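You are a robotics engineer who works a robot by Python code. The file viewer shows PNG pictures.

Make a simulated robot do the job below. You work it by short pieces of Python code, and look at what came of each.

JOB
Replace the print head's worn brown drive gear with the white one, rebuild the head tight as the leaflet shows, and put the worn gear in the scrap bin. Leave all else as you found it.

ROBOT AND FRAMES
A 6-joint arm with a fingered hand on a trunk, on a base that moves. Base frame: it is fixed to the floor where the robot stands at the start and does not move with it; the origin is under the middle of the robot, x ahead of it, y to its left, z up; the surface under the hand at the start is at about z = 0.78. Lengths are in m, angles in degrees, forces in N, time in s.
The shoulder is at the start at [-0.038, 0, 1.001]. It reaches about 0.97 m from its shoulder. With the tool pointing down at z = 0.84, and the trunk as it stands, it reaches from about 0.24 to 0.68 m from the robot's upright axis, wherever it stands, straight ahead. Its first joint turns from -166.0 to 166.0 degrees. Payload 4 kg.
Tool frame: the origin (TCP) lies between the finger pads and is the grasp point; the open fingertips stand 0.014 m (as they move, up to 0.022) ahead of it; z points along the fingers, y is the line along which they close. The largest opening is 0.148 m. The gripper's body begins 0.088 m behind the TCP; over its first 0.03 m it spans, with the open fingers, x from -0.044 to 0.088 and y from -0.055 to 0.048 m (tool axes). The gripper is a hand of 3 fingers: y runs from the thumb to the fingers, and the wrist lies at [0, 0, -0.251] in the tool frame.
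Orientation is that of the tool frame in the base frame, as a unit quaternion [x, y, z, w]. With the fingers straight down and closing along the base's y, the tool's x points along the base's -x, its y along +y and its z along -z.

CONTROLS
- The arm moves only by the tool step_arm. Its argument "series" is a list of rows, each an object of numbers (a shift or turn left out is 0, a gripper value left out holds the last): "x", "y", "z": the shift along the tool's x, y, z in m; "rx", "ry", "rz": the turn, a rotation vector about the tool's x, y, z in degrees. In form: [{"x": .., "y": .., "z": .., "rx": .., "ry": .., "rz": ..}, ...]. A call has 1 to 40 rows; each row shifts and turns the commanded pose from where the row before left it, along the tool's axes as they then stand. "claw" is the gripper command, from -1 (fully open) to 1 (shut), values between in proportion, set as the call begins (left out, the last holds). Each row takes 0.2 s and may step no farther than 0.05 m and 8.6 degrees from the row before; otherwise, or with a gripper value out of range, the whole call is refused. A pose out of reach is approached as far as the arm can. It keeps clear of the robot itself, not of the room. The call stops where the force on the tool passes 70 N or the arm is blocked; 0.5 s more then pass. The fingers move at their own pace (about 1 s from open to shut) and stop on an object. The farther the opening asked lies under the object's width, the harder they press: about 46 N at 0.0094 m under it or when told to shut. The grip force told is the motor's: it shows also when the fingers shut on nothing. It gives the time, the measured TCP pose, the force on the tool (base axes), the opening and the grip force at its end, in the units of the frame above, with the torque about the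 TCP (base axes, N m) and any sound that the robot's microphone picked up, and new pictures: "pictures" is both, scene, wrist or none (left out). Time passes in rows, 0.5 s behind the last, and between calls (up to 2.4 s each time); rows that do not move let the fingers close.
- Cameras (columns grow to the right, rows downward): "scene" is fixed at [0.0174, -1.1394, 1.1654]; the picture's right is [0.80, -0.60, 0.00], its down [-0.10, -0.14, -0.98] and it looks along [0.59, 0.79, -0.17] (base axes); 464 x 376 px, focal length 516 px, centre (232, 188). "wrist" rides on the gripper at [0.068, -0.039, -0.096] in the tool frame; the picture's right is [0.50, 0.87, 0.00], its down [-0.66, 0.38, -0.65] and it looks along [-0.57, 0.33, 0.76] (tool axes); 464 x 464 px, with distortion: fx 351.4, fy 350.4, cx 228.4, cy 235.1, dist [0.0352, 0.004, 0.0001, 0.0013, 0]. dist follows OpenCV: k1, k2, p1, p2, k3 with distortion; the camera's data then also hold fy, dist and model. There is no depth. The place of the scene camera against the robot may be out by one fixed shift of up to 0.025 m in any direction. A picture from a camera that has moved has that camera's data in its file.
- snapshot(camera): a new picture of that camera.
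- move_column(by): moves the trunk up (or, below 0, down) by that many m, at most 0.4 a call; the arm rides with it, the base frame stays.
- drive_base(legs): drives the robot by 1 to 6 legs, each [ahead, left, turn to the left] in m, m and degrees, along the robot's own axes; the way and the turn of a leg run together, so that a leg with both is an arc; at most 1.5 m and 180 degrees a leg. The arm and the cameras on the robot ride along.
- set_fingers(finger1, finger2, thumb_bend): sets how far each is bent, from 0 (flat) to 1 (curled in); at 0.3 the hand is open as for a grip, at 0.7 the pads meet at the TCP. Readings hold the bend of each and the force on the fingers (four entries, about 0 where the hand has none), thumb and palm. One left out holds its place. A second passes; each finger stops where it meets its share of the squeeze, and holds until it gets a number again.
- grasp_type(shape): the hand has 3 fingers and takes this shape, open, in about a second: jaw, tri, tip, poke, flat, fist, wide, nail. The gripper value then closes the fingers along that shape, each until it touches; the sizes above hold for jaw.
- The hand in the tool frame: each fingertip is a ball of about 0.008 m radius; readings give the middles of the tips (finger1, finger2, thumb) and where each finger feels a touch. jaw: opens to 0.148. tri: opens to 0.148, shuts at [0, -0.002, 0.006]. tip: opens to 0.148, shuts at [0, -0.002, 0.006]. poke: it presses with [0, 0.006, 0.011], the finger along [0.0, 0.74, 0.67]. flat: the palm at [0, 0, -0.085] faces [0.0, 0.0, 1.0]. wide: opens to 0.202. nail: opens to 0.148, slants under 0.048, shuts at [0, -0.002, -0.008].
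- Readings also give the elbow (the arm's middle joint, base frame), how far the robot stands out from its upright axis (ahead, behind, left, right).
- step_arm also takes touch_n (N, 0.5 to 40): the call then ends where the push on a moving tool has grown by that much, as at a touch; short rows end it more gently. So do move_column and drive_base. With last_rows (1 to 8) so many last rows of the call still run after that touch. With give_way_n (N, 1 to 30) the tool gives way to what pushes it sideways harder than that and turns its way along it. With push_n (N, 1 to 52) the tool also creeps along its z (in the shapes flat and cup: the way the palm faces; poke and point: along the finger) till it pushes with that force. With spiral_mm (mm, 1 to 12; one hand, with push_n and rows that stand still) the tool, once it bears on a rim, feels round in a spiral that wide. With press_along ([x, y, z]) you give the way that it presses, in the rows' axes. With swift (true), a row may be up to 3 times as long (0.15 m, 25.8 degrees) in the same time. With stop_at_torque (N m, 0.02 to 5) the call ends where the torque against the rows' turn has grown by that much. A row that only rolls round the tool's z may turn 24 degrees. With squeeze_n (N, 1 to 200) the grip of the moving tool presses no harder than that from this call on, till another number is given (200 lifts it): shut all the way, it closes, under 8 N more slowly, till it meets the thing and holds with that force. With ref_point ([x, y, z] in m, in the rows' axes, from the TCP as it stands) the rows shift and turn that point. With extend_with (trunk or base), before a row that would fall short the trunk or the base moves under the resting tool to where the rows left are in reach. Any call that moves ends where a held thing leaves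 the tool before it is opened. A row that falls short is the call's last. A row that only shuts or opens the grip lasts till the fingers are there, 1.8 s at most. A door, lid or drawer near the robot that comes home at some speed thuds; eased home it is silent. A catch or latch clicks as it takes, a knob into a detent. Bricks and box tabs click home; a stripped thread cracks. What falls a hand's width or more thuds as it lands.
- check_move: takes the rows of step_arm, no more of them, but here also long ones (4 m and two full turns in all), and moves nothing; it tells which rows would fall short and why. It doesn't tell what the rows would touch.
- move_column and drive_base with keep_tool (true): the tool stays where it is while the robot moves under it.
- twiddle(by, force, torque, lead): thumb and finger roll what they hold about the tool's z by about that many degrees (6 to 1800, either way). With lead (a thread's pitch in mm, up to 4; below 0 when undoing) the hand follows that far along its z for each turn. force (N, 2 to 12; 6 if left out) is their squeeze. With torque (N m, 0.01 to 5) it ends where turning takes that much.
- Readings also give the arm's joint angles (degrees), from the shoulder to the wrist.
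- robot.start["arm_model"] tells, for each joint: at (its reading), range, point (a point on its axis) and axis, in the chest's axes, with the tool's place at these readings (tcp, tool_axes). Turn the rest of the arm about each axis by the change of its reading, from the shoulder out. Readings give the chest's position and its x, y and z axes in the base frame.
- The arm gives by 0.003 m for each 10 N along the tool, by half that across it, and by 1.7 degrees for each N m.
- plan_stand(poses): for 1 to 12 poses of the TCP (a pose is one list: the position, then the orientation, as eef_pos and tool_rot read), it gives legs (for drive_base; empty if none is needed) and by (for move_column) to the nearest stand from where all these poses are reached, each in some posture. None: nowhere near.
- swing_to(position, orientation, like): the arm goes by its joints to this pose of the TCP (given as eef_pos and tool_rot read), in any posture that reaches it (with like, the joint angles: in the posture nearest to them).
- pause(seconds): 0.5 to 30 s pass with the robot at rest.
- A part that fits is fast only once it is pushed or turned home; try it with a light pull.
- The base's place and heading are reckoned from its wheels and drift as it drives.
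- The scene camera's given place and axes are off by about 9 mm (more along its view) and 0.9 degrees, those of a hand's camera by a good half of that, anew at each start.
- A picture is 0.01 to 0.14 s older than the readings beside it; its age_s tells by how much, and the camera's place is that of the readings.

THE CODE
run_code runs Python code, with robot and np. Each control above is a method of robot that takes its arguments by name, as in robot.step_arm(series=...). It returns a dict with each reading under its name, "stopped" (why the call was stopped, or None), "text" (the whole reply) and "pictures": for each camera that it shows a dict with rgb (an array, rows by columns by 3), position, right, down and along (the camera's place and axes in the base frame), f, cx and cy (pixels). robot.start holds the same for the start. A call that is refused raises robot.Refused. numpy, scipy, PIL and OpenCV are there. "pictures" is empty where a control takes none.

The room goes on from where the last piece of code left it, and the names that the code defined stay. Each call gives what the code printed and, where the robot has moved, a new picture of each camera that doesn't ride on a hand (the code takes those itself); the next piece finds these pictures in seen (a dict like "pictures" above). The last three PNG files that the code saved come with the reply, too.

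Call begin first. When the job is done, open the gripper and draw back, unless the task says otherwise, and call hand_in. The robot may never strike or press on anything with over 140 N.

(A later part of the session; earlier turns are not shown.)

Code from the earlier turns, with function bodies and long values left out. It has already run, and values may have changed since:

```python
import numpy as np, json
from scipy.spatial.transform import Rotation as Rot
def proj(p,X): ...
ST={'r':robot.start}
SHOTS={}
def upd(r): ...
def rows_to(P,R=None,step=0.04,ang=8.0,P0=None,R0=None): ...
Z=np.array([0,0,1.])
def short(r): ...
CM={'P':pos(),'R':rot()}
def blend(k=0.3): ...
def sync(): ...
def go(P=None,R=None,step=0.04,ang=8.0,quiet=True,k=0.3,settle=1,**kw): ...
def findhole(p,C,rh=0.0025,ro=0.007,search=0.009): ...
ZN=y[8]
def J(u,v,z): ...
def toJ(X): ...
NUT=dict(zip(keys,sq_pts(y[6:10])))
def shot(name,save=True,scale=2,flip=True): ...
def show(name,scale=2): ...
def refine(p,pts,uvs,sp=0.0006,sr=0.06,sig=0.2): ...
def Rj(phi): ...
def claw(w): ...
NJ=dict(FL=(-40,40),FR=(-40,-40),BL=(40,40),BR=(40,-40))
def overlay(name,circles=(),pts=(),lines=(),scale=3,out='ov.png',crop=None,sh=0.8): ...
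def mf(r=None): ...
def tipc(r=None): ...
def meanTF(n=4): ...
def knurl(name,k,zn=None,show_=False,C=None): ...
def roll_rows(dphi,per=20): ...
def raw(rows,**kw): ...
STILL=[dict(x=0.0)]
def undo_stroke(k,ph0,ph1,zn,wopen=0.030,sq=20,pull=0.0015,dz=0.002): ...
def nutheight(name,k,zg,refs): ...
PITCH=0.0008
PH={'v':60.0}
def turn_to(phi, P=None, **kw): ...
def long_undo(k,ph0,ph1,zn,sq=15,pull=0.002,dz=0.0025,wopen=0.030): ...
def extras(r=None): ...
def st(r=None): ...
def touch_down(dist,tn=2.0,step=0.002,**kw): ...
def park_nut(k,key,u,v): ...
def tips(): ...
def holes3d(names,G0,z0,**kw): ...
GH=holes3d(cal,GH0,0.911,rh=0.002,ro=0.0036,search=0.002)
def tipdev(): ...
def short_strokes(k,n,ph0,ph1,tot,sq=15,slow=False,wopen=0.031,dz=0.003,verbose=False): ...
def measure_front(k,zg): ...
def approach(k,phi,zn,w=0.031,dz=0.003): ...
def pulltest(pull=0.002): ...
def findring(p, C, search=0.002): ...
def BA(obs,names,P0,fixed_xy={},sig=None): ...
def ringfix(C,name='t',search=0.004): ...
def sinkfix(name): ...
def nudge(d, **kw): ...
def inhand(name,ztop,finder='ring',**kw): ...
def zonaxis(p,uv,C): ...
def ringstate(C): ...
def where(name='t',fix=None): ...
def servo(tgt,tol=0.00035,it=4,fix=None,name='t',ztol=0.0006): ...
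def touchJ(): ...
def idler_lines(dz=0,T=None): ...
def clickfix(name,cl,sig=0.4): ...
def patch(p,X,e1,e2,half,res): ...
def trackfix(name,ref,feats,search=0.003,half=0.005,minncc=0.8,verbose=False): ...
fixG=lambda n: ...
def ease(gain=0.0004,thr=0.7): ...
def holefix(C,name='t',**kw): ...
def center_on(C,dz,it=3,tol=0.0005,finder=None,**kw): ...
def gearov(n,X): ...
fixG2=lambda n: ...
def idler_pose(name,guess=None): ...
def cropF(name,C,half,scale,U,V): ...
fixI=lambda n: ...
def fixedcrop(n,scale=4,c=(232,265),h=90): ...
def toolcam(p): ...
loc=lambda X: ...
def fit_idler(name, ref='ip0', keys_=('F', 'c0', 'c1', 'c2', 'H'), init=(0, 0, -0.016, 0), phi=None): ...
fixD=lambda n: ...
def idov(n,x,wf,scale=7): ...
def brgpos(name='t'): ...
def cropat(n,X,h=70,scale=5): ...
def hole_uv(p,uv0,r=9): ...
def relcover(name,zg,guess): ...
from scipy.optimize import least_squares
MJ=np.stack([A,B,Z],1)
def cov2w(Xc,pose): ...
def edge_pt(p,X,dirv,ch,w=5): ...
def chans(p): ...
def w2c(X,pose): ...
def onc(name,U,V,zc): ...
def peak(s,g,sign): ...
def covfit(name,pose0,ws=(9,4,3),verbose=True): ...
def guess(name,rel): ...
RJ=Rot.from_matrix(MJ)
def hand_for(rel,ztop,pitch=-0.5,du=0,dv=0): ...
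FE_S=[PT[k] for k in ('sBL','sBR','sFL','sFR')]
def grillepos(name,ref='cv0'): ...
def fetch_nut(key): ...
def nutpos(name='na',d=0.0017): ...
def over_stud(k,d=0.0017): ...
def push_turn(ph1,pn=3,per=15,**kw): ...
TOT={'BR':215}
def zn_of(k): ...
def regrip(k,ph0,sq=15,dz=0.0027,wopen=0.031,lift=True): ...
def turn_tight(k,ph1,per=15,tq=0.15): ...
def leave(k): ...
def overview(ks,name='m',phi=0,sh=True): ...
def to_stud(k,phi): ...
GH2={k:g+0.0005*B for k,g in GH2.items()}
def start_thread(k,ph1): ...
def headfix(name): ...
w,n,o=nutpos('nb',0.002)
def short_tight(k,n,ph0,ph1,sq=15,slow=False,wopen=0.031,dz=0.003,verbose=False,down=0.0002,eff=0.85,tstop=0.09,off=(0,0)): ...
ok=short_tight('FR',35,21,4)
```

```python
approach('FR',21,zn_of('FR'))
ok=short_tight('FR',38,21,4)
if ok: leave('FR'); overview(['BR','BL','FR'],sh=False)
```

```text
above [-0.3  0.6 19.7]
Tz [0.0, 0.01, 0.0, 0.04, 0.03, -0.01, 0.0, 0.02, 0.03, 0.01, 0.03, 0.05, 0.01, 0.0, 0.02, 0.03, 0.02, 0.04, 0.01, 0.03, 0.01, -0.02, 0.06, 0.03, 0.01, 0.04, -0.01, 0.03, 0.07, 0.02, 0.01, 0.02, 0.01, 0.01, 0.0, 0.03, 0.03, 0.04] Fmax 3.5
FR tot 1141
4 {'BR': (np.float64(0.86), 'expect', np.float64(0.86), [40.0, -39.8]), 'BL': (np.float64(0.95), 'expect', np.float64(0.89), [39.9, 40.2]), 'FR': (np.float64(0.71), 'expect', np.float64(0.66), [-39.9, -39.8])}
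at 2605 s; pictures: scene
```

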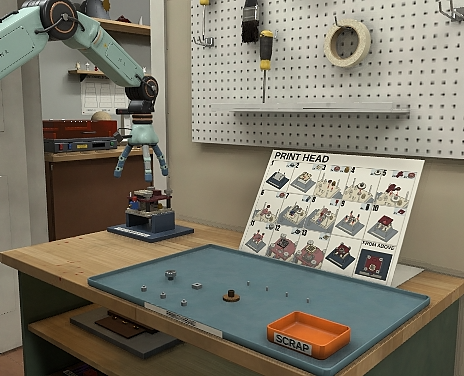

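```python
o=fetch_nut('n4'); to_stud('FL',-6)
```

```text
centered [ 0.32 -0.54  0.87] 3
touch_down: no touch t 2616.1 J [-258.2 -382.6  803.2] F [-0.6  0.6  0.4] T [-0.05, 0.02, 0.04] open 0.0336 gf 0.1 ff [0.0, 0.1, 0.1, 0.0, 0.0, 0.0] j7 -85.9 
centered [ 0.03 -0.37 -0.21] 0
t 2618.2 J [-258.2 -382.7  803.2] F [0.  0.1 0.2] T [0.0, 0.02, -0.01] open 0.0213 gf 14.4 ff [13.2, 12.2, 0.1, 0.1, 12.0, 0.1] j7 -85.9 
tips r [19.  17.4 15.8] ang [ 27. 149. -86.] z [5.3 4.8 5.5] ff [13.2, 12.2, 0.1, 0.1, 12.0, 0.1] bend [0.65, 0.66, 0.65]
in hand [-0.18  2.56  3.  ] 0.94749475
t 2619.7 J [-259.  -381.6  828.3] F [ 0.5 -0.   0.3] T [0.01, -0.01, 0.02] open 0.0213 gf 14.9 ff [13.4, 12.8, 0.0, 0.1, 11.8, 0.1] j7 -85.2 
3 [-38.4619  42.7234 942.968 ] [0.1389 3.0241 2.0056]
at 2627 s; pictures: scene, ov.png
```

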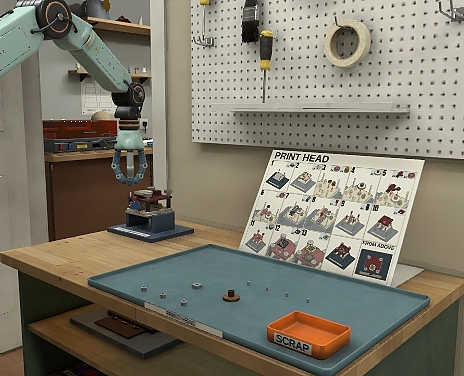

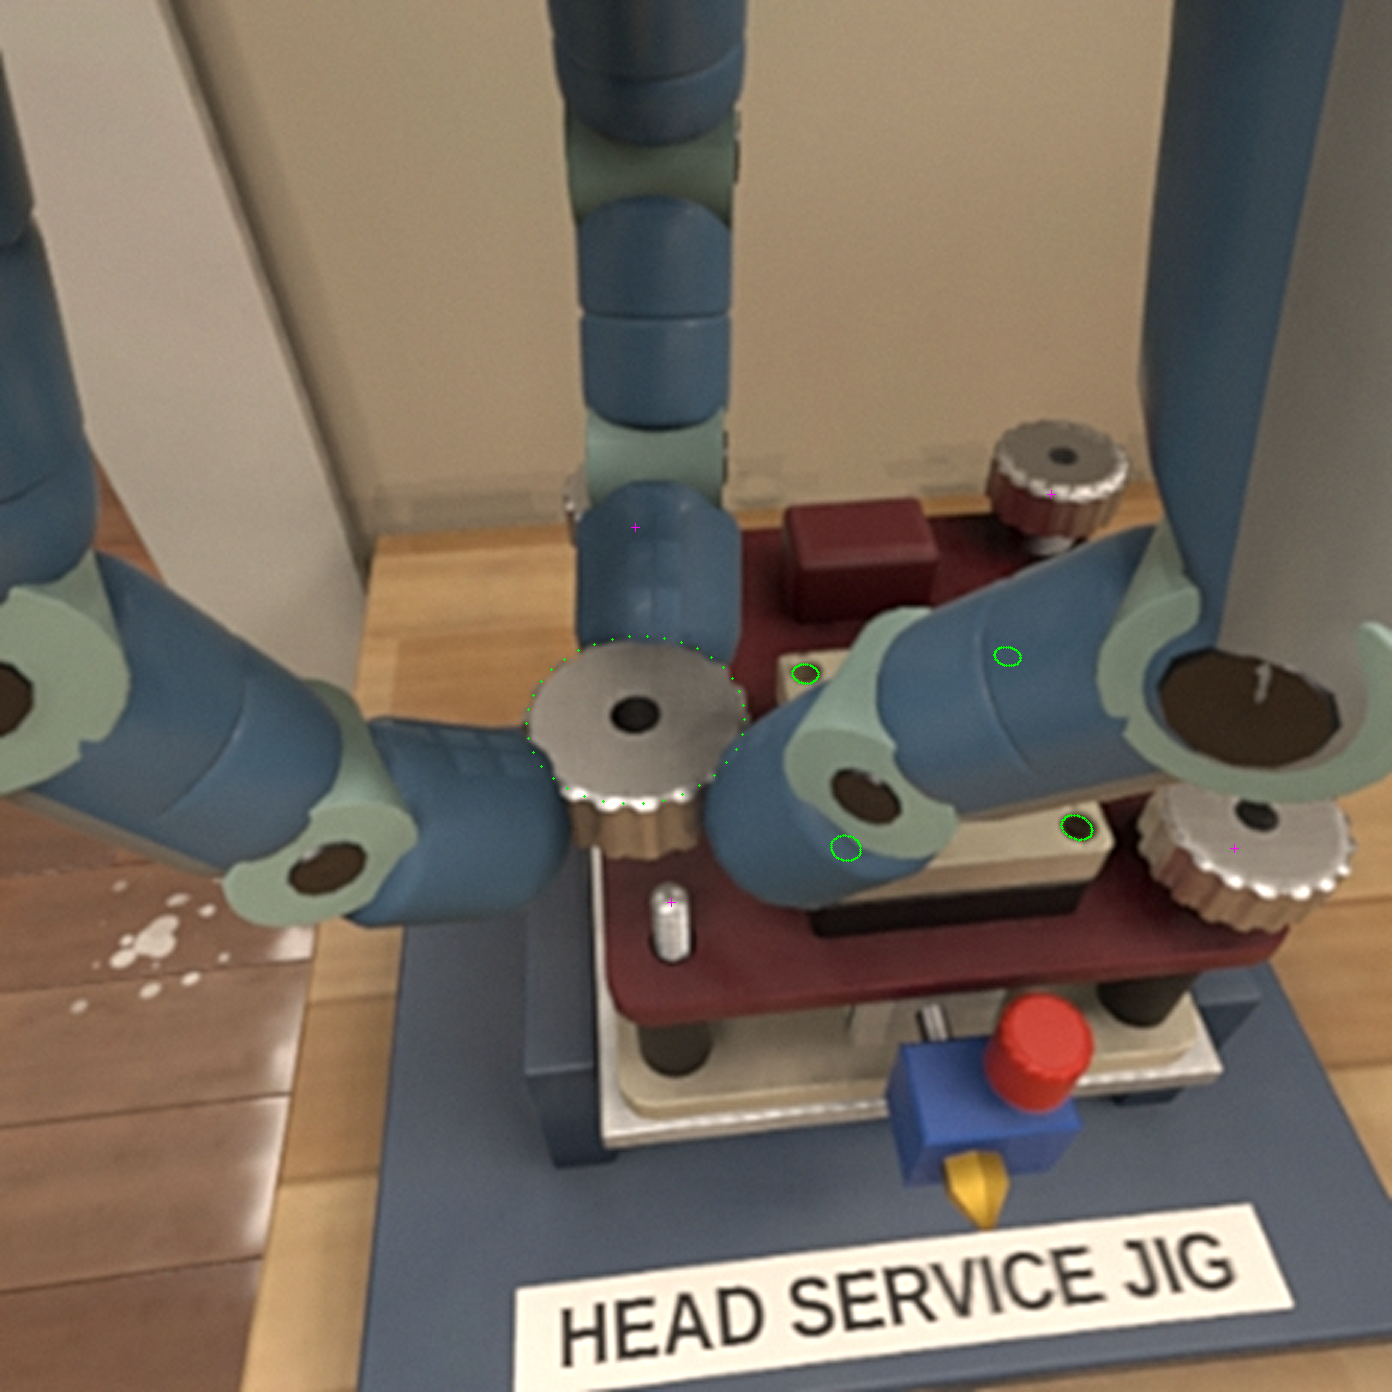

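```python
turn_to(-10)
over_stud('FL',d=0.002)
overlay('na',circles=[(g,0.002) for g in GH2.values()],pts=FE_S+[NUT[k]+(zn_of(k)-ZN)*Z for k in TOT],scale=3)
r=touch_down(0.016,tn=2.5,step=0.001); raw(STILL*3); st(); tips(); print(ST['r'].get('touch'))
w,n,o=nutpos('nb',0.002); print((w*1000).round(2),n,o*1000); show('nb')
```

```text
over [-40.05  39.87 927.61] 3 [0.22 3.04 2.  ] 2
t 2629.3 J [-41.9  36.5 928.5] F [-0.1 -0.2 -0.3] T [-0.03, -0.01, 0.01] open 0.0216 gf 14.9 ff [15.3, 14.8, 0.1, 0.0, 9.8, 0.0] j7 -37.2 
touch_down: stopped in row 7: the force on the tool changed by t 2631.2 J [-41.7  37.8 925.6] F [-0.   1.3  0.7] T [0.04, 0.0, 0.0] open 0.0216 gf 15.5 ff [15.4, 15.5, 0.0, 0.0, 9.3, 0.1] j7 -37.2 
t 2631.9 J [-41.7  37.8 925.6] F [0.6 0.5 0.8] T [0.0, -0.01, -0.01] open 0.0216 gf 15.5 ff [15.5, 15.4, 0.1, 0.0, 9.3, 0.0] j7 -37.2 
tips r [19.3 17.4 14.9] ang [ 34. 145. -90.] z [4.9 5.6 4.9] ff [15.5, 15.4, 0.1, 0.0, 9.3, 0.0] bend [0.65, 0.65, 0.65]
[[0.0111, 0.0082, 0.005], [-0.0107, 0.0097, 0.0055], [0.0002, -0.0097, 0.0051]]
[-40.05  40.04 923.06] 3 [0.1446 2.9382 2.0054]
at 2632 s; pictures: scene, ov.png, nb.png
```

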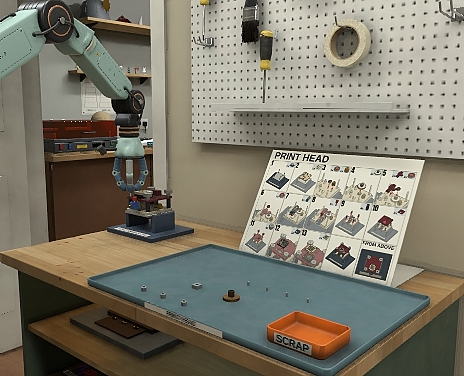

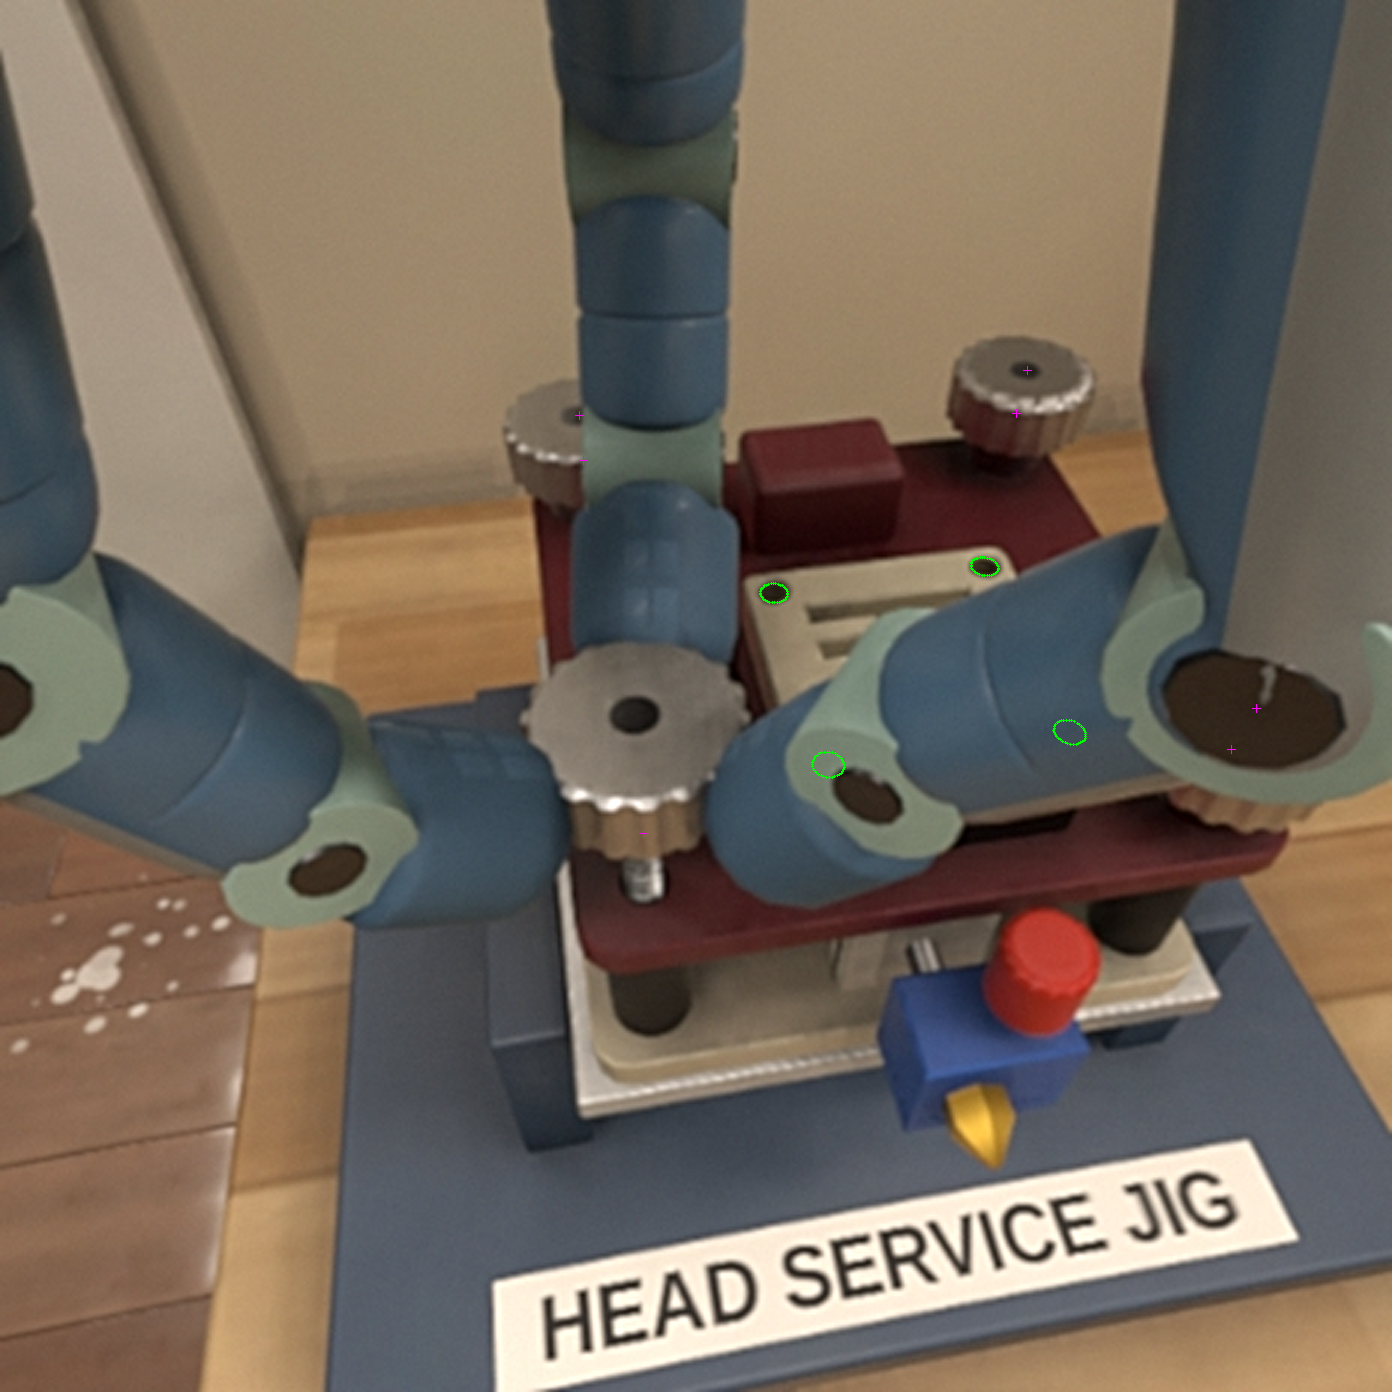

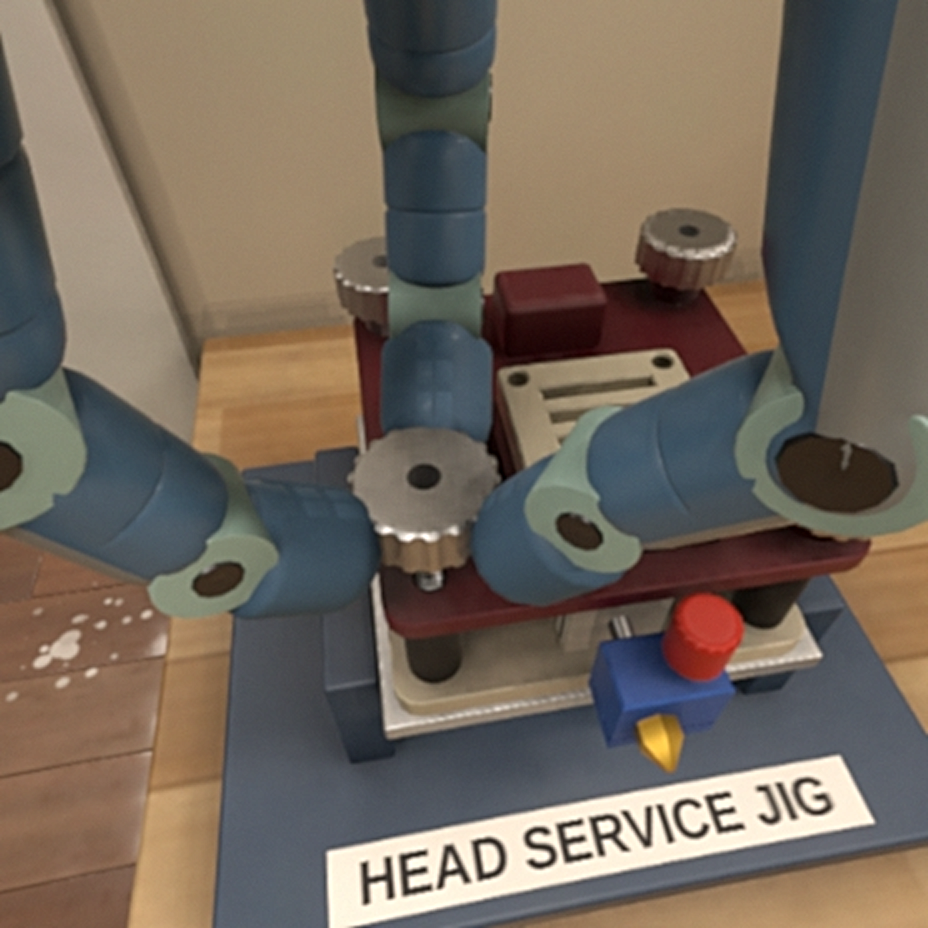

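```python
nudge([0.0005,0.0004,0.0]); st()
r=touch_down(0.012,tn=2.5,step=0.001); raw(STILL*3); st(); tips()
w,n,o=nutpos('nb',0.002); print((w*1000).round(2),n,o*1000); show('nb')
```

```text
t 2632.6 J [-41.6  37.8 925.6] F [0.5 0.2 0.8] T [0.02, -0.02, -0.02] open 0.0216 gf 15.3 ff [15.5, 15.4, 0.0, 0.0, 9.3, 0.0] j7 -37.2 
touch_down: stopped in row 10: the force on the tool changed b t 2635.2 J [-41.5  37.2 916.2] F [ 0.9  0.7 -0.4] T [0.0, 0.02, -0.04] open 0.0222 gf 14.8 ff [14.8, 15.8, 0.0, 0.1, 9.3, 0.0] j7 -37.1 
t 2635.9 J [-41.4  37.3 916.2] F [ 0.9  0.2 -1.3] T [-0.02, -0.02, -0.02] open 0.0222 gf 15.1 ff [14.7, 15.8, 0.1, 0.1, 9.3, 0.0] j7 -37.1 
tips r [18.3 17.6 14.9] ang [ 33. 146. -90.] z [5.1 5.  4.9] ff [14.7, 15.8, 0.1, 0.1, 9.3, 0.0] bend [0.65, 0.65, 0.65]
[-39.37  40.57 914.13] 3 [-0.0728  2.9369  2.0053]
at 2636 s; pictures: scene, nb.png
```

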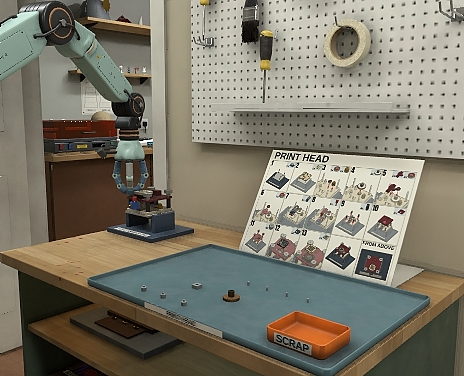

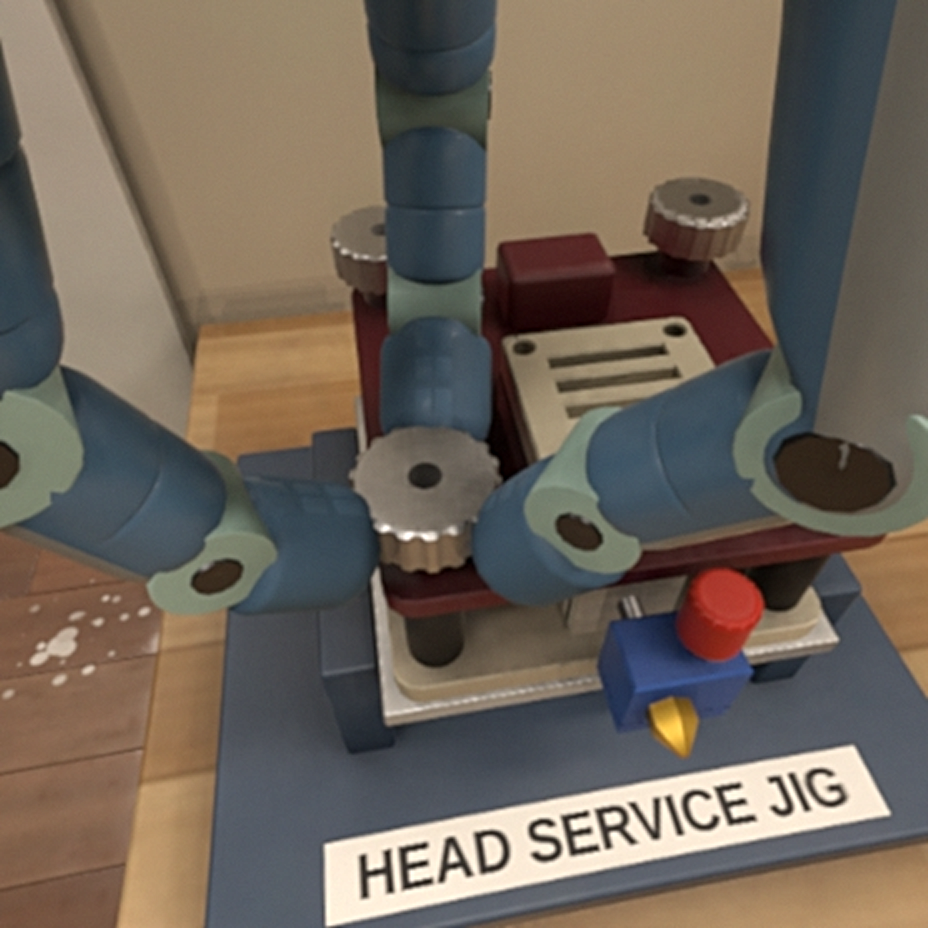

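```python
r=push_turn(-17,pn=2.5,per=4); print(tipdev()); TOT['FL']=5
print(pulltest(0.0018))
go(J(-0.040,0.040,CM['P'][2]+0.001),claw=claw(0.030),k=0,settle=3); st(); tips()
short_tight('FL',5,-4,-21,verbose=True,down=0.0007); print(pulltest(0.0018)); shot('t')
```

```text
t 2636.8 J [-41.1  38.6 914.4] F [ 2.  -0.5  3.8] T [-0.01, 0.01, 0.03] open 0.0226 gf 14.7 ff [15.7, 14.9, 0.1, 0.0, 9.0, 0.0] j7 -29.7 
[-2. -9.  0.]
pull 3.8 -1.1 False
False
t 2639.8 J [-41.1  40.3 914.4] F [ 0.  -0.5  0.8] T [0.03, 0.01, 0.0] open 0.0283 gf 0.0 ff [0.0, 0.2, 0.1, 0.0, 0.1, 0.0] j7 -29.6 
tips r [21.7 21.8 18.1] ang [ 31. 146. -90.] z [4.6 5.3 5.5] ff [0.0, 0.2, 0.1, 0.0, 0.1, 0.0] bend [0.63, 0.63, 0.63]
[-0. -1.  0.] [-4. -6. -1.] (0.01, 0.7) [7.5, 9.1, 0.1, 0.1, 8.6, 0.1] [-0.7  0.  -0.2]
[-1. -2. -1.] [-6. -6.  0.] (0.01, 0.6) [8.2, 9.2, 0.0, 0.0, 8.3, 0.1] [ 0.6 -0.1  0. ]
[-1. -1. -1.] [ 1. -1. -0.] (-0.01, 1.2) [9.0, 9.5, 0.0, 0.0, 8.3, 0.0] [ 0.6 -1.   0.1]
[-2.  2.  0.] [-6. -3.  1.] (0.02, 0.4) [8.5, 10.1, 0.0, 0.0, 9.4, 0.0] [0.1 0.2 0.3]
[-1. -2. -1.] [ 2. -3. -3.] (0.01, 1.8) [10.1, 9.3, 0.1, 0.0, 9.4, 0.0] [1.5 0.9 0.2]
FL tot 77
pull 0.1 -2.7 False
False
at 2659 s; pictures: scene, t.png
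```

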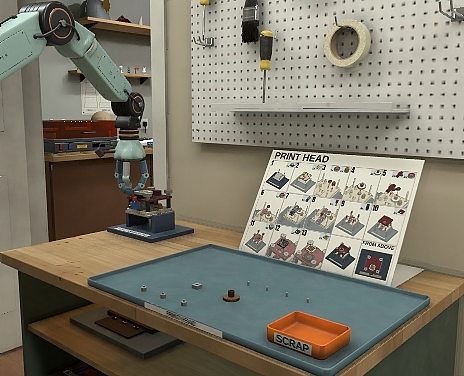

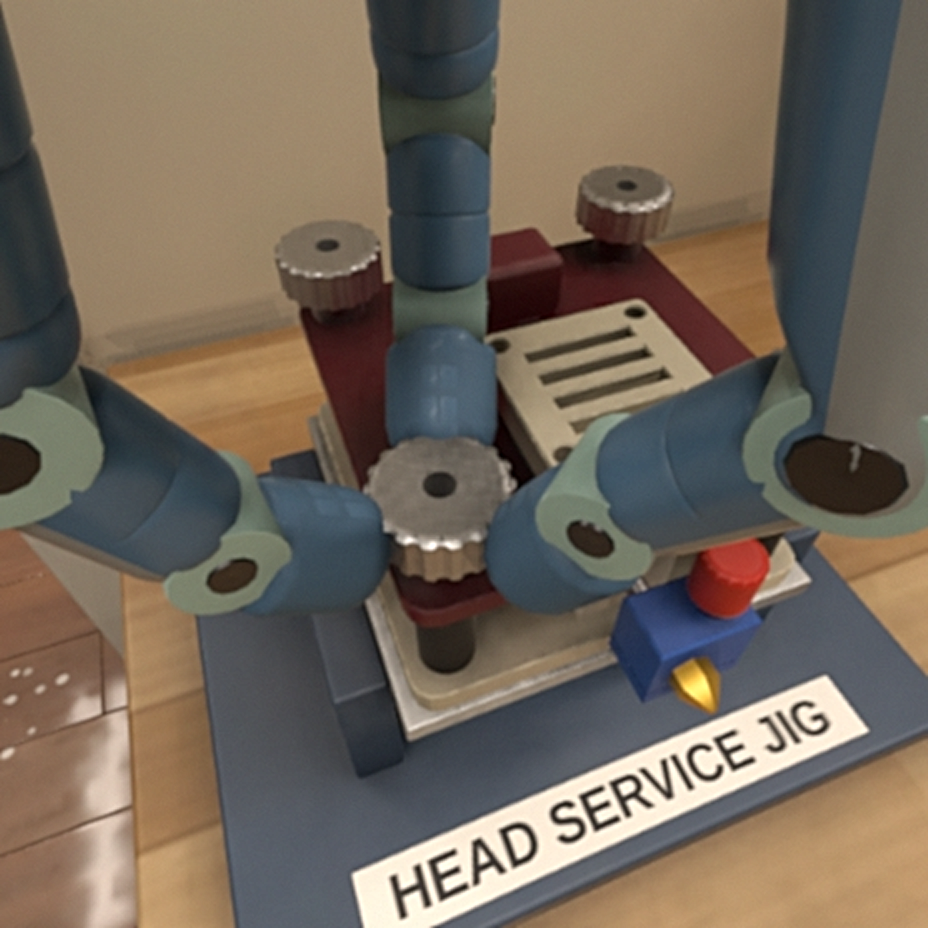

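```python
ok=short_tight('FL',45,-4,-21)
if ok: leave('FL'); overview(['BR','BL','FR','FL'],sh=False)
```

```text
Tz [0.03, 0.01, 0.04, 0.01, 0.03, 0.02, 0.01, 0.02, 0.01, -0.01, 0.02, 0.08, 0.03, 0.02, 0.02, 0.01, -0.02, 0.03, 0.04, 0.01, 0.02, 0.02, 0.03, 0.01, 0.07, 0.03, 0.04, 0.02, 0.04, 0.01, 0.0, 0.02, 0.06, 0.04, 0.02, 0.01, 0.01, 0.02, 0.01, 0.04, -0.03, 0.01, 0.01, 0.03, 0.03] Fmax 2.9
FL tot 728
4 {'BR': (np.float64(0.6), 'expect', np.float64(0.86), [40.0, -39.9]), 'BL': (np.float64(0.93), 'expect', np.float64(0.89), [39.9, 40.1]), 'FR': (np.float64(0.62), 'expect', np.float64(0.66), [-39.8, -39.8]), 'FL': (np.float64(1.79), 'expect', np.float64(1.58), [-40.0, 40.1])}
at 2834 s; pictures: scene
```

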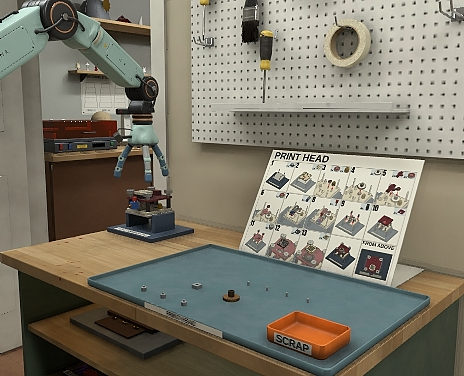

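```python
TOT['FL']-=30
approach('FL',-4,zn_of('FL'))
ok=short_tight('FL',32,-4,-21)
if ok: leave('FL'); overview(['BR','BL','FR','FL'])
```

```text
above [ 0.3 -0.7 20.3]
Tz [0.02, 0.05, 0.02, 0.02, 0.02, 0.02, 0.02, 0.03, 0.01, 0.0, 0.05, 0.06, 0.04, 0.06, 0.03, 0.05, 0.01, 0.04, 0.03, 0.04, -0.01, 0.02, 0.03, 0.02, 0.03, 0.01, 0.01, 0.05, 0.02, 0.03, 0.01, 0.03] Fmax 3.4
FL tot 1160
4 {'BR': (np.float64(0.95), 'expect', np.float64(0.86), [40.0, -39.9]), 'BL': (np.float64(1.0), 'expect', np.float64(0.89), [39.9, 40.2]), 'FR': (np.float64(0.71), 'expect', np.float64(0.66), [-39.9, -39.8]), 'FL': (np.float64(0.77), 'expect', np.float64(0.62), [-40.1, 40.1])}
at 2973 s; pictures: scene, m.png
```

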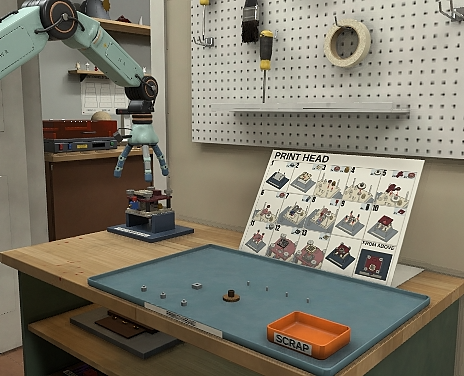

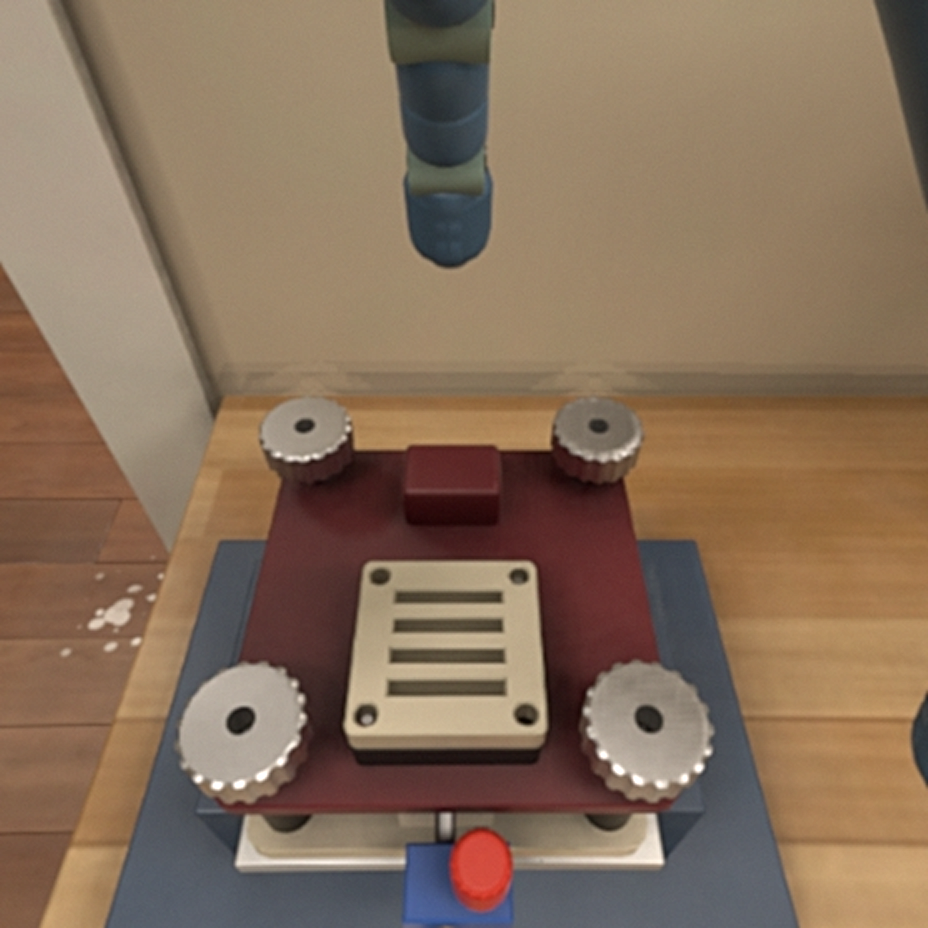

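```python
def Tz(n=4): return meanTF(n)[0][2]
c=np.array(NJ['BR'])/1000
raw(STILL*2,claw=claw(0.031)); go(J(c[0],c[1],0.95),step=0.02)
e=regrip('BR',75); print(e*1000); r=turn_tight('BR',-95)
e=regrip('BR',75,sq=25); print(e*1000); raw(STILL*4); print('base',round(Tz(6),3))
def ramp(k,phs,tmax):
    for ph in phs:
        ph0=PH['v']; rows=roll_rows(ph-ph0,5); rows=[dict(w,z=PITCH*w['rz']/360) for w in rows]
        r=raw(rows+STILL,stop_at_torque=0.3)
        if r['stopped']: print('stopped'); return None
        Tm=r['wrist_torque'][2]; PH['v']=ph; TOT[k]+=ph0-ph; T,Fm=meanTF(4)
        print(f"{k} phi {ph} tot {TOT[k]:.0f} T {Tm:.2f} {T[2]:.3f} F {Fm.round(1)} dev {tipdev()} gf {ST['r']['grasp_force']}",extras() or '')
        if T[2]>tmax: return T[2]
    return T[2]
ramp('BR',range(55,-206,-20),0.12)
```

```text
[0.2311 0.6031 2.5131]
BR phi -95 tot 1225 Tz 0.03 F [-0.  -0.8 -0.2] open 0.0206 dev [ 1. -3. -1.]
[0.563  1.6073 2.3281]
base -0.007
BR phi 55 tot 1245 T 0.01 0.018 F [-2.2 -0.4 -1. ] dev [-1.  1.  0.] gf 25.1 
BR phi 35 tot 1265 T 0.03 0.015 F [-3.9  1.8  0.1] dev [-1. -1.  1.] gf 24.4 
BR phi 15 tot 1285 T 0.06 0.015 F [-3.   1.6  0.1] dev [-1.  0.  2.] gf 25.0 
BR phi -5 tot 1305 T 0.05 0.038 F [-3.3  1.6  0. ] dev [-1.  0.  2.] gf 24.6 
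BR phi -25 tot 1325 T 0.07 0.030 F [-12.9  -1.3  -0. ] dev [ 1. 80. -1.] gf 24.9 
BR phi -45 tot 1345 T 0.08 0.040 F [-13.2   2.9  -0.1] dev [ 2. 83. -1.] gf 25.2 
BR phi -65 tot 1365 T 0.04 0.002 F [-11.    6.2  -0. ] dev [ 4. 84.  1.] gf 24.9 
BR phi -85 tot 1385 T 0.03 0.020 F [-8.1  8.4 -0.1] dev [ 4. 84.  1.] gf 24.8 
BR phi -105 tot 1405 T 0.03 0.038 F [-4.1 10.2 -0.2] dev [ 4. 80.  3.] gf 25.9 
BR phi -125 tot 1425 T 0.10 0.075 F [ 0.8 10.2  0.1] dev [ 4. 76. -1.] gf 25.7 
BR phi -145 tot 1445 T 0.07 0.088 F [4.1 9.3 0.1] dev [ 9. 79.  1.] gf 24.8 
BR phi -165 tot 1465 T 0.13 0.115 F [7.1 9.4 0.1] dev [ 2. 79.  1.] gf 24.8 
BR phi -185 tot 1485 T 0.07 0.100 F [13.7  5.3  0. ] dev [-2. 80. -1.] gf 25.0 
BR phi -205 tot 1505 T 0.02 0.015 F [13.5 -3.4  3. ] dev [-24.  80.  -3.] gf 25.3
at 3045 s; pictures: scene
```

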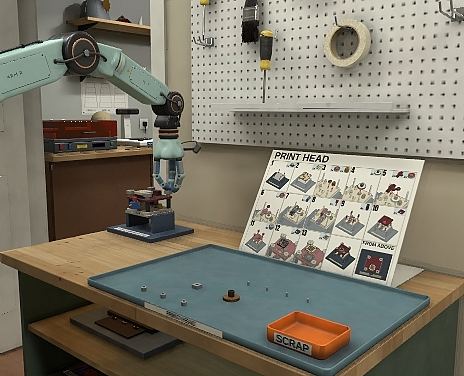

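```python
shot('t',scale=2); st(); tips(); print(ST['r']['fingertips'],ST['r'].get('touch'))
```

```text
t 3045.5 J [ 45.5 -40.8 919.7] F [13.3 -3.4  3.2] T [0.03, -0.15, 0.04] open 0.0105 gf 25.3 ff [16.8, 0.1, 0.0, 0.0, 0.1, 0.1] j7 149.3 
tips r [ 9.9 10.1  5.8] ang [   6. -130.  -93.] z [ 3.6 -1.   1.3] ff [16.8, 0.1, 0.0, 0.0, 0.1, 0.1] bend [0.7, 0.74, 0.68]
[[0.0098, 0.0011, 0.0036], [-0.0065, -0.0077, -0.001], [-0.0003, -0.0058, 0.0013]] [[0.007, 0.0023, 0.0093], None, None]
at 3045 s; pictures: t.png
```

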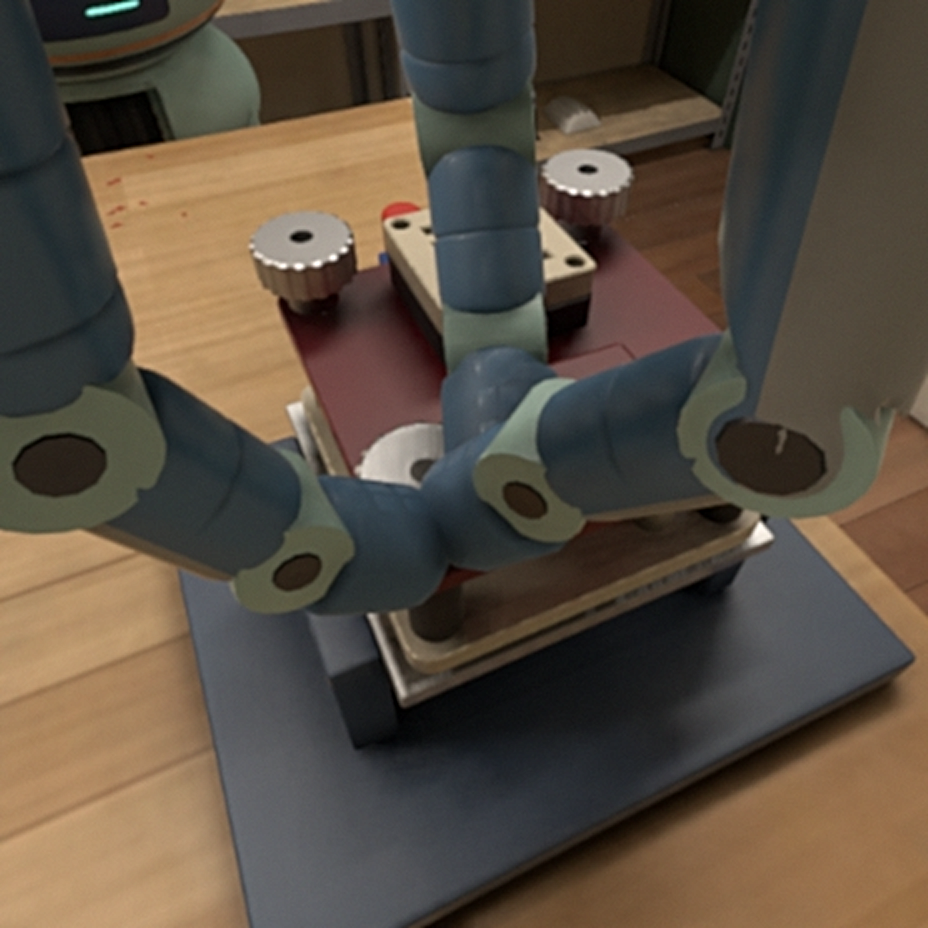

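```python
print(toJ(CM['P'])*1000)
r=raw([dict(z=-0.002)]*3+STILL*2,claw=claw(0.031),squeeze_n=15); st(); tips()
r=raw([dict(z=-0.005)]*5+STILL*2); st(); tips(); print(toJ(CM['P'])*1000)
sync(); TOT['BR']=1340
overview(['BR','BL','FR','FL'])
```

```text
[ 40.1827 -40.0103 914.0698]
t 3047.4 J [ 39.  -41.6 922.1] F [-0.1 -0.1  0.1] T [-0.02, 0.03, -0.02] open 0.0295 gf 0.0 ff [0.1, 0.0, 0.0, 0.0, 0.0, 0.1] j7 149.1 
tips r [23.9 23.9 23.3] ang [ 31. 149. -90.] z [5.8 6.2 6.1] ff [0.1, 0.0, 0.0, 0.0, 0.0, 0.1] bend [0.62, 0.62, 0.62]
t 3048.9 J [ 40.2 -41.5 946.3] F [ 0.3  0.  -0.1] T [0.02, 0.03, -0.03] open 0.0295 gf 0.0 ff [0.0, 0.0, 0.0, 0.1, 0.1, 0.0] j7 149.1 
tips r [23.9 23.9 23.3] ang [ 31. 149. -90.] z [5.8 6.2 6.1] ff [0.0, 0.0, 0.0, 0.1, 0.1, 0.0] bend [0.62, 0.62, 0.62]
[ 40.2237 -40.0174 945.0698]
4 {'BR': (np.float64(-1.1), 'expect', np.float64(0.22), [39.7, -41.1]), 'BL': (np.float64(-0.37), 'expect', np.float64(0.89), [40.1, 39.6]), 'FR': (np.float64(-1.2), 'expect', np.float64(0.66), [-40.6, -40.9]), 'FL': (np.float64(-1.5), 'expect', np.float64(0.62), [-40.2, 40.2])}
at 3053 s; pictures: scene, m.png
```

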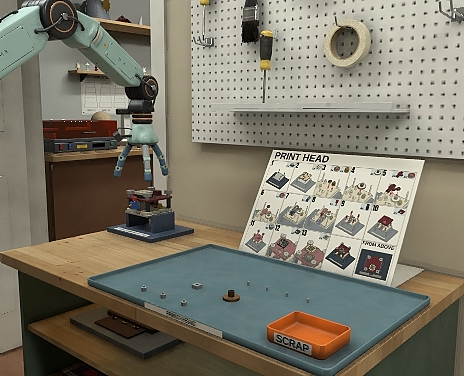

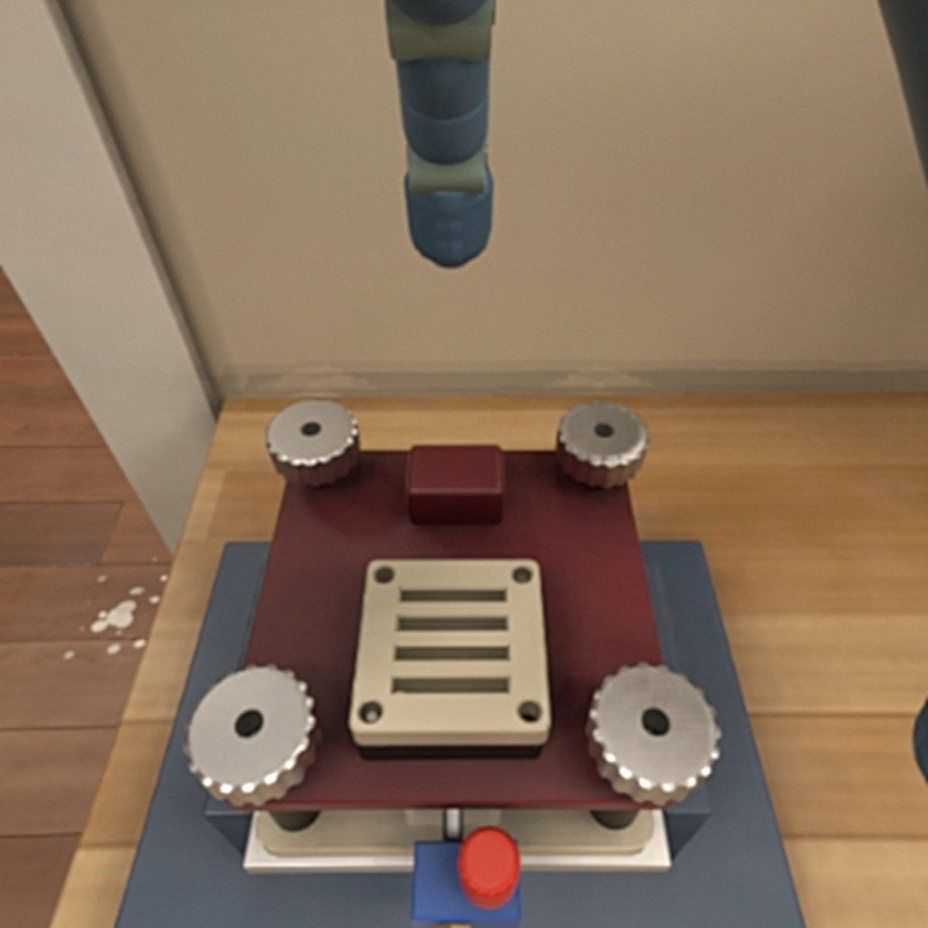

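```python
def survey(tag,views=((0,-0.02,0.0),(-100,0.0,0.02),(90,0.0,-0.02),(-180,0.02,0.0))):
    ns=[]
    for ph,u,v in views:
        turn_to(ph,J(u,v,0.965),claw=-1); raw(STILL); n=f'{tag}{len(ns)}'; shot(n,save=False); ns.append(n)
    return ns
def adjust(ns,verbose=True,zg=None):
    # bundle: nut axes fixed at (+-40,+-40); unknown nut heights, grille pose; cameras with priors; gauge by mean grille height
    obs=[]
    for i,n in enumerate(ns):
        p=SHOTS[n]
        for k in NUT:
            C=NUT[k].copy(); C[2]=zn_of(k); uv0=proj(p,C)[0]
            if uv0.min()<15 or uv0.max()>449: continue
            uv,s_=findhole(p,C,search=0.004)
            if uv is not None and s_>0.25: obs.append((i,k,uv))
        for k,C in GH.items():
            uv0=proj(p,C)[0]
            if uv0.min()<15 or uv0.max()>449: continue
            uv,s_=findhole(p,C,rh=0.002,ro=0.0036,search=0.003)
            if uv is not None and s_>0.2: obs.append((i,k,uv))
    nk=list(NUT); gk=list(GH)
    def pts(x):
        d={k:J(NJ[k][0]/1000,NJ[k][1]/1000,ZN+x[j]/1000) for j,k in enumerate(nk)}
        g0=np.mean(list(GH.values()),0); Rg=RJ*Rot.from_rotvec(np.radians(x[7:10]))*RJ.inv()
        for k in gk: d[k]=g0+MJ@x[4:7]/1000+Rg.apply(GH[k]-g0)
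        return d
    def cam(i,x):
        p=dict(SHOTS[ns[i]]); y=x[10+6*i:16+6*i]; Rr=Rot.from_rotvec(np.radians(y[3:]))
        p['position']=p['position']+y[:3]/1000
        for a in('right','down','along'): p[a]=Rr.apply(p[a])
        return p
    def f(x):
        d=pts(x); cs=[cam(i,x) for i in range(len(ns))]
        r=[(proj(cs[i],d[k])[0]-uv)/0.25 for i,k,uv in obs]; y=x[10:].reshape(-1,6)
        return np.concatenate(r+[(y[:,:3]/0.8).ravel(),(y[:,3:]/0.25).ravel()])
    s_=least_squares(f,np.zeros(10+6*len(ns)),loss='soft_l1'); x=s_.x
    if verbose: print(len(obs),'obs; res',np.median(np.abs(s_.fun[:2*len(obs)])*0.25).round(2),'nut tops over ZN',dict(zip(nk,x[:4].round(2).tolist())),'rel. to grille',(x[:4]-x[6]).round(2),'grille shift',x[4:7].round(2),'rot',x[7:10].round(2))
    return x,pts(x)
ns=survey('sv'); x,d=adjust(ns)
print('before:'); TOTs=dict(TOT); TOT.update({k:1440 for k in TOT}); adjust([f'cal{i}' for i in range(0,36,3)]); TOT.update(TOTs)
```

```text
32 obs; res 0.04 nut tops over ZN {'FL': 0.81, 'FR': 0.79, 'BL': 1.14, 'BR': 0.26} rel. to grille [ 0.25  0.24  0.59 -0.29] grille shift [0.68 0.54 0.55] rot [ 0.21  0.21 -0.04]
before:
96 obs; res 0.05 nut tops over ZN {'FL': 0.0, 'FR': 0.04, 'BL': 0.01, 'BR': 0.01} rel. to grille [-0.    0.03 -0.    0.  ] grille shift [0.01 0.01 0.01] rot [ 0.   -0.06 -0.03]
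at 3064 s; pictures: scene
```

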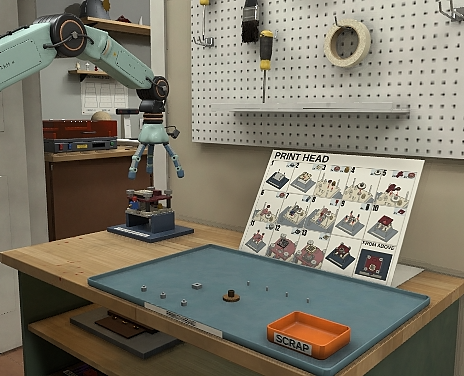

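```python
TOT.update(BR=1390,FL=1145,FR=1150,BL=1010)
def firm_stroke(k,ph0,ph1,sq=20,dz=0.002,back=None,n=3,wopen=0.031,off=(0,0)):
    c=np.array(NJ[k])/1000+off; zn=zn_of(k)
    r=raw(STILL*2,claw=claw(wopen))
    r=raw(rows_to(J(c[0],c[1],zn+dz),Rj(ph0),0.01,8.5,CM['P'],CM['R'])+STILL); blend(0.15); PH['v']=ph0
    if r['stopped'] or short(r) or 'heard' in r: raise RuntimeError('stop')
    if max(r['finger forces'])>1.0 or np.abs(tipdev()).max()>9: raise RuntimeError(f"open fingers not free {r['finger forces']} {r.get('touch')}")
    r=raw(STILL*4+roll_rows(ph1-ph0,5),claw=1,squeeze_n=sq)
    if r['stopped'] or short(r) or 'heard' in r: raise RuntimeError('stop')
    Ts=[r['wrist_torque'][2]]
    for _ in range(n): r=upd(robot.pause(seconds=0.5)); Ts.append(r['wrist_torque'][2])
    d=tipdev(); Fm=mf(r); T=float(np.mean(Ts)); tz=np.array(r['fingertips'])[:,2]*1000
    PH['v']=ph1; TOT[k]+=(ph0-ph1)+np.clip(d.mean(),-15,0)-1
    print(f"{k} tot {TOT[k]:.0f} T {T:.3f} {Ts} F {Fm.round(1)} dev {d} tipz {tz.round(0)} gf {r['grasp_force']}",extras(r) or '')
    if np.abs(d).max()>28 or np.linalg.norm(Fm)>10 or 'heard' in r: raise RuntimeError('check')
    if back is not None: raw(roll_rows(back-ph1,6)); PH['v']=back
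    return T
approach('FL',-4,zn_of('FL'))
short_tight('FL',6,-4,-21)
for i in range(14):
    T=firm_stroke('FL',-4,-21,sq=17,dz=0.0025)
    if T>0.075: break
```

```text
above [ 0.4  0.6 19.1]
Tz [0.06, 0.05, 0.05, -0.01, 0.05, 0.05] Fmax 3.4
FL tot 1232
FL tot 1247 T 0.040 [0.05, 0.03, 0.04, 0.04] F [ 2.2 -1.7  0.2] dev [-1. -3.  2.] tipz [5. 5. 5.] gf 16.9 
FL tot 1263 T 0.033 [0.06, 0.03, 0.01, 0.03] F [-0.8 -0.3  0.3] dev [ 2.  0. -1.] tipz [5. 6. 5.] gf 17.4 
FL tot 1279 T 0.052 [0.02, 0.06, 0.04, 0.09] F [ 1.5 -2.7 -0. ] dev [ 1.  1. -2.] tipz [5. 5. 5.] gf 17.1 
FL tot 1295 T 0.075 [0.1, 0.09, 0.06, 0.05] F [-1.2  0.2 -0.2] dev [-2.  2.  2.] tipz [6. 5. 5.] gf 17.1 
FL tot 1311 T 0.088 [0.11, 0.08, 0.09, 0.07] F [-0.9  1.5 -0.2] dev [ 1. -3.  1.] tipz [6. 6. 5.] gf 17.1
at 3125 s; pictures: scene
```

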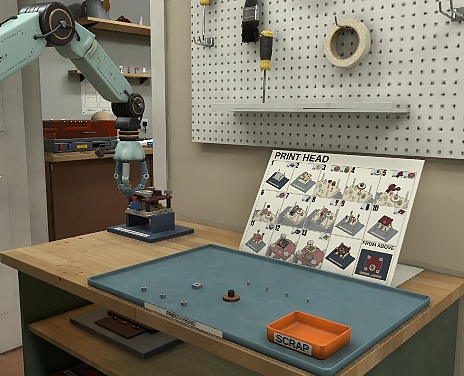

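```python
leave('FL'); approach('BL',-18,zn_of('BL'),dz=0.002)
for i in range(4):
    T=firm_stroke('BL',-18,-72,sq=15,dz=0.002)
    if T>0.06: break
if T<0.06:
  for i in range(8):
    T=firm_stroke('BL',-30,-60,sq=17,dz=0.0015)
    if T>0.075: break
```

```text
above [ 1.5  0.6 18.9]
BL tot 1063 T 0.005 [0.0, 0.02, 0.02, -0.02] F [-0.4  0.9 -0.1] dev [ 6. -2. -1.] tipz [5. 5. 5.] gf 15.4 
BL tot 1114 T 0.017 [0.05, 0.0, 0.04, -0.02] F [-1.  -4.3  0.2] dev [-4. -1.  0.] tipz [4. 6. 5.] gf 14.9 
BL tot 1167 T 0.003 [-0.03, 0.0, 0.02, 0.02] F [ 0.8 -0.7 -0. ] dev [ 3. -1.  3.] tipz [5. 6. 6.] gf 10.6 
BL tot 1220 T 0.035 [0.02, 0.07, 0.0, 0.05] F [-0.5 -3.8  0.3] dev [ 1. -0.  1.] tipz [5. 4. 5.] gf 15.1 
BL tot 1249 T 0.040 [0.05, 0.03, 0.01, 0.07] F [ 2.  -2.2 -0.1] dev [-1.  1. -1.] tipz [5. 5. 5.] gf 16.6 
BL tot 1278 T 0.030 [0.02, 0.03, 0.06, 0.01] F [-0.8 -0.2  0.2] dev [ 2. -1. -1.] tipz [4. 6. 7.] gf 12.4 
BL tot 1307 T 0.022 [0.04, 0.02, 0.02, 0.01] F [-1.1  0.6 -2.7] dev [ 0.  3. -1.] tipz [4. 6. 7.] gf 17.4 
BL tot 1335 T 0.037 [0.05, 0.04, 0.02, 0.04] F [-0.8  0.3 -0.1] dev [ 0. -1. -1.] tipz [6. 6. 6.] gf 17.0 
BL tot 1364 T 0.040 [0.04, 0.04, 0.05, 0.03] F [ 0.6 -3.3  0.3] dev [ 3. -3. -1.] tipz [6. 6. 6.] gf 17.3 
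BL tot 1393 T 0.095 [0.09, 0.14, 0.08, 0.07] F [0.7 3.2 0. ] dev [-1. -1.  2.] tipz [4. 6. 6.] gf 16.8
at 3208 s; pictures: scene
```

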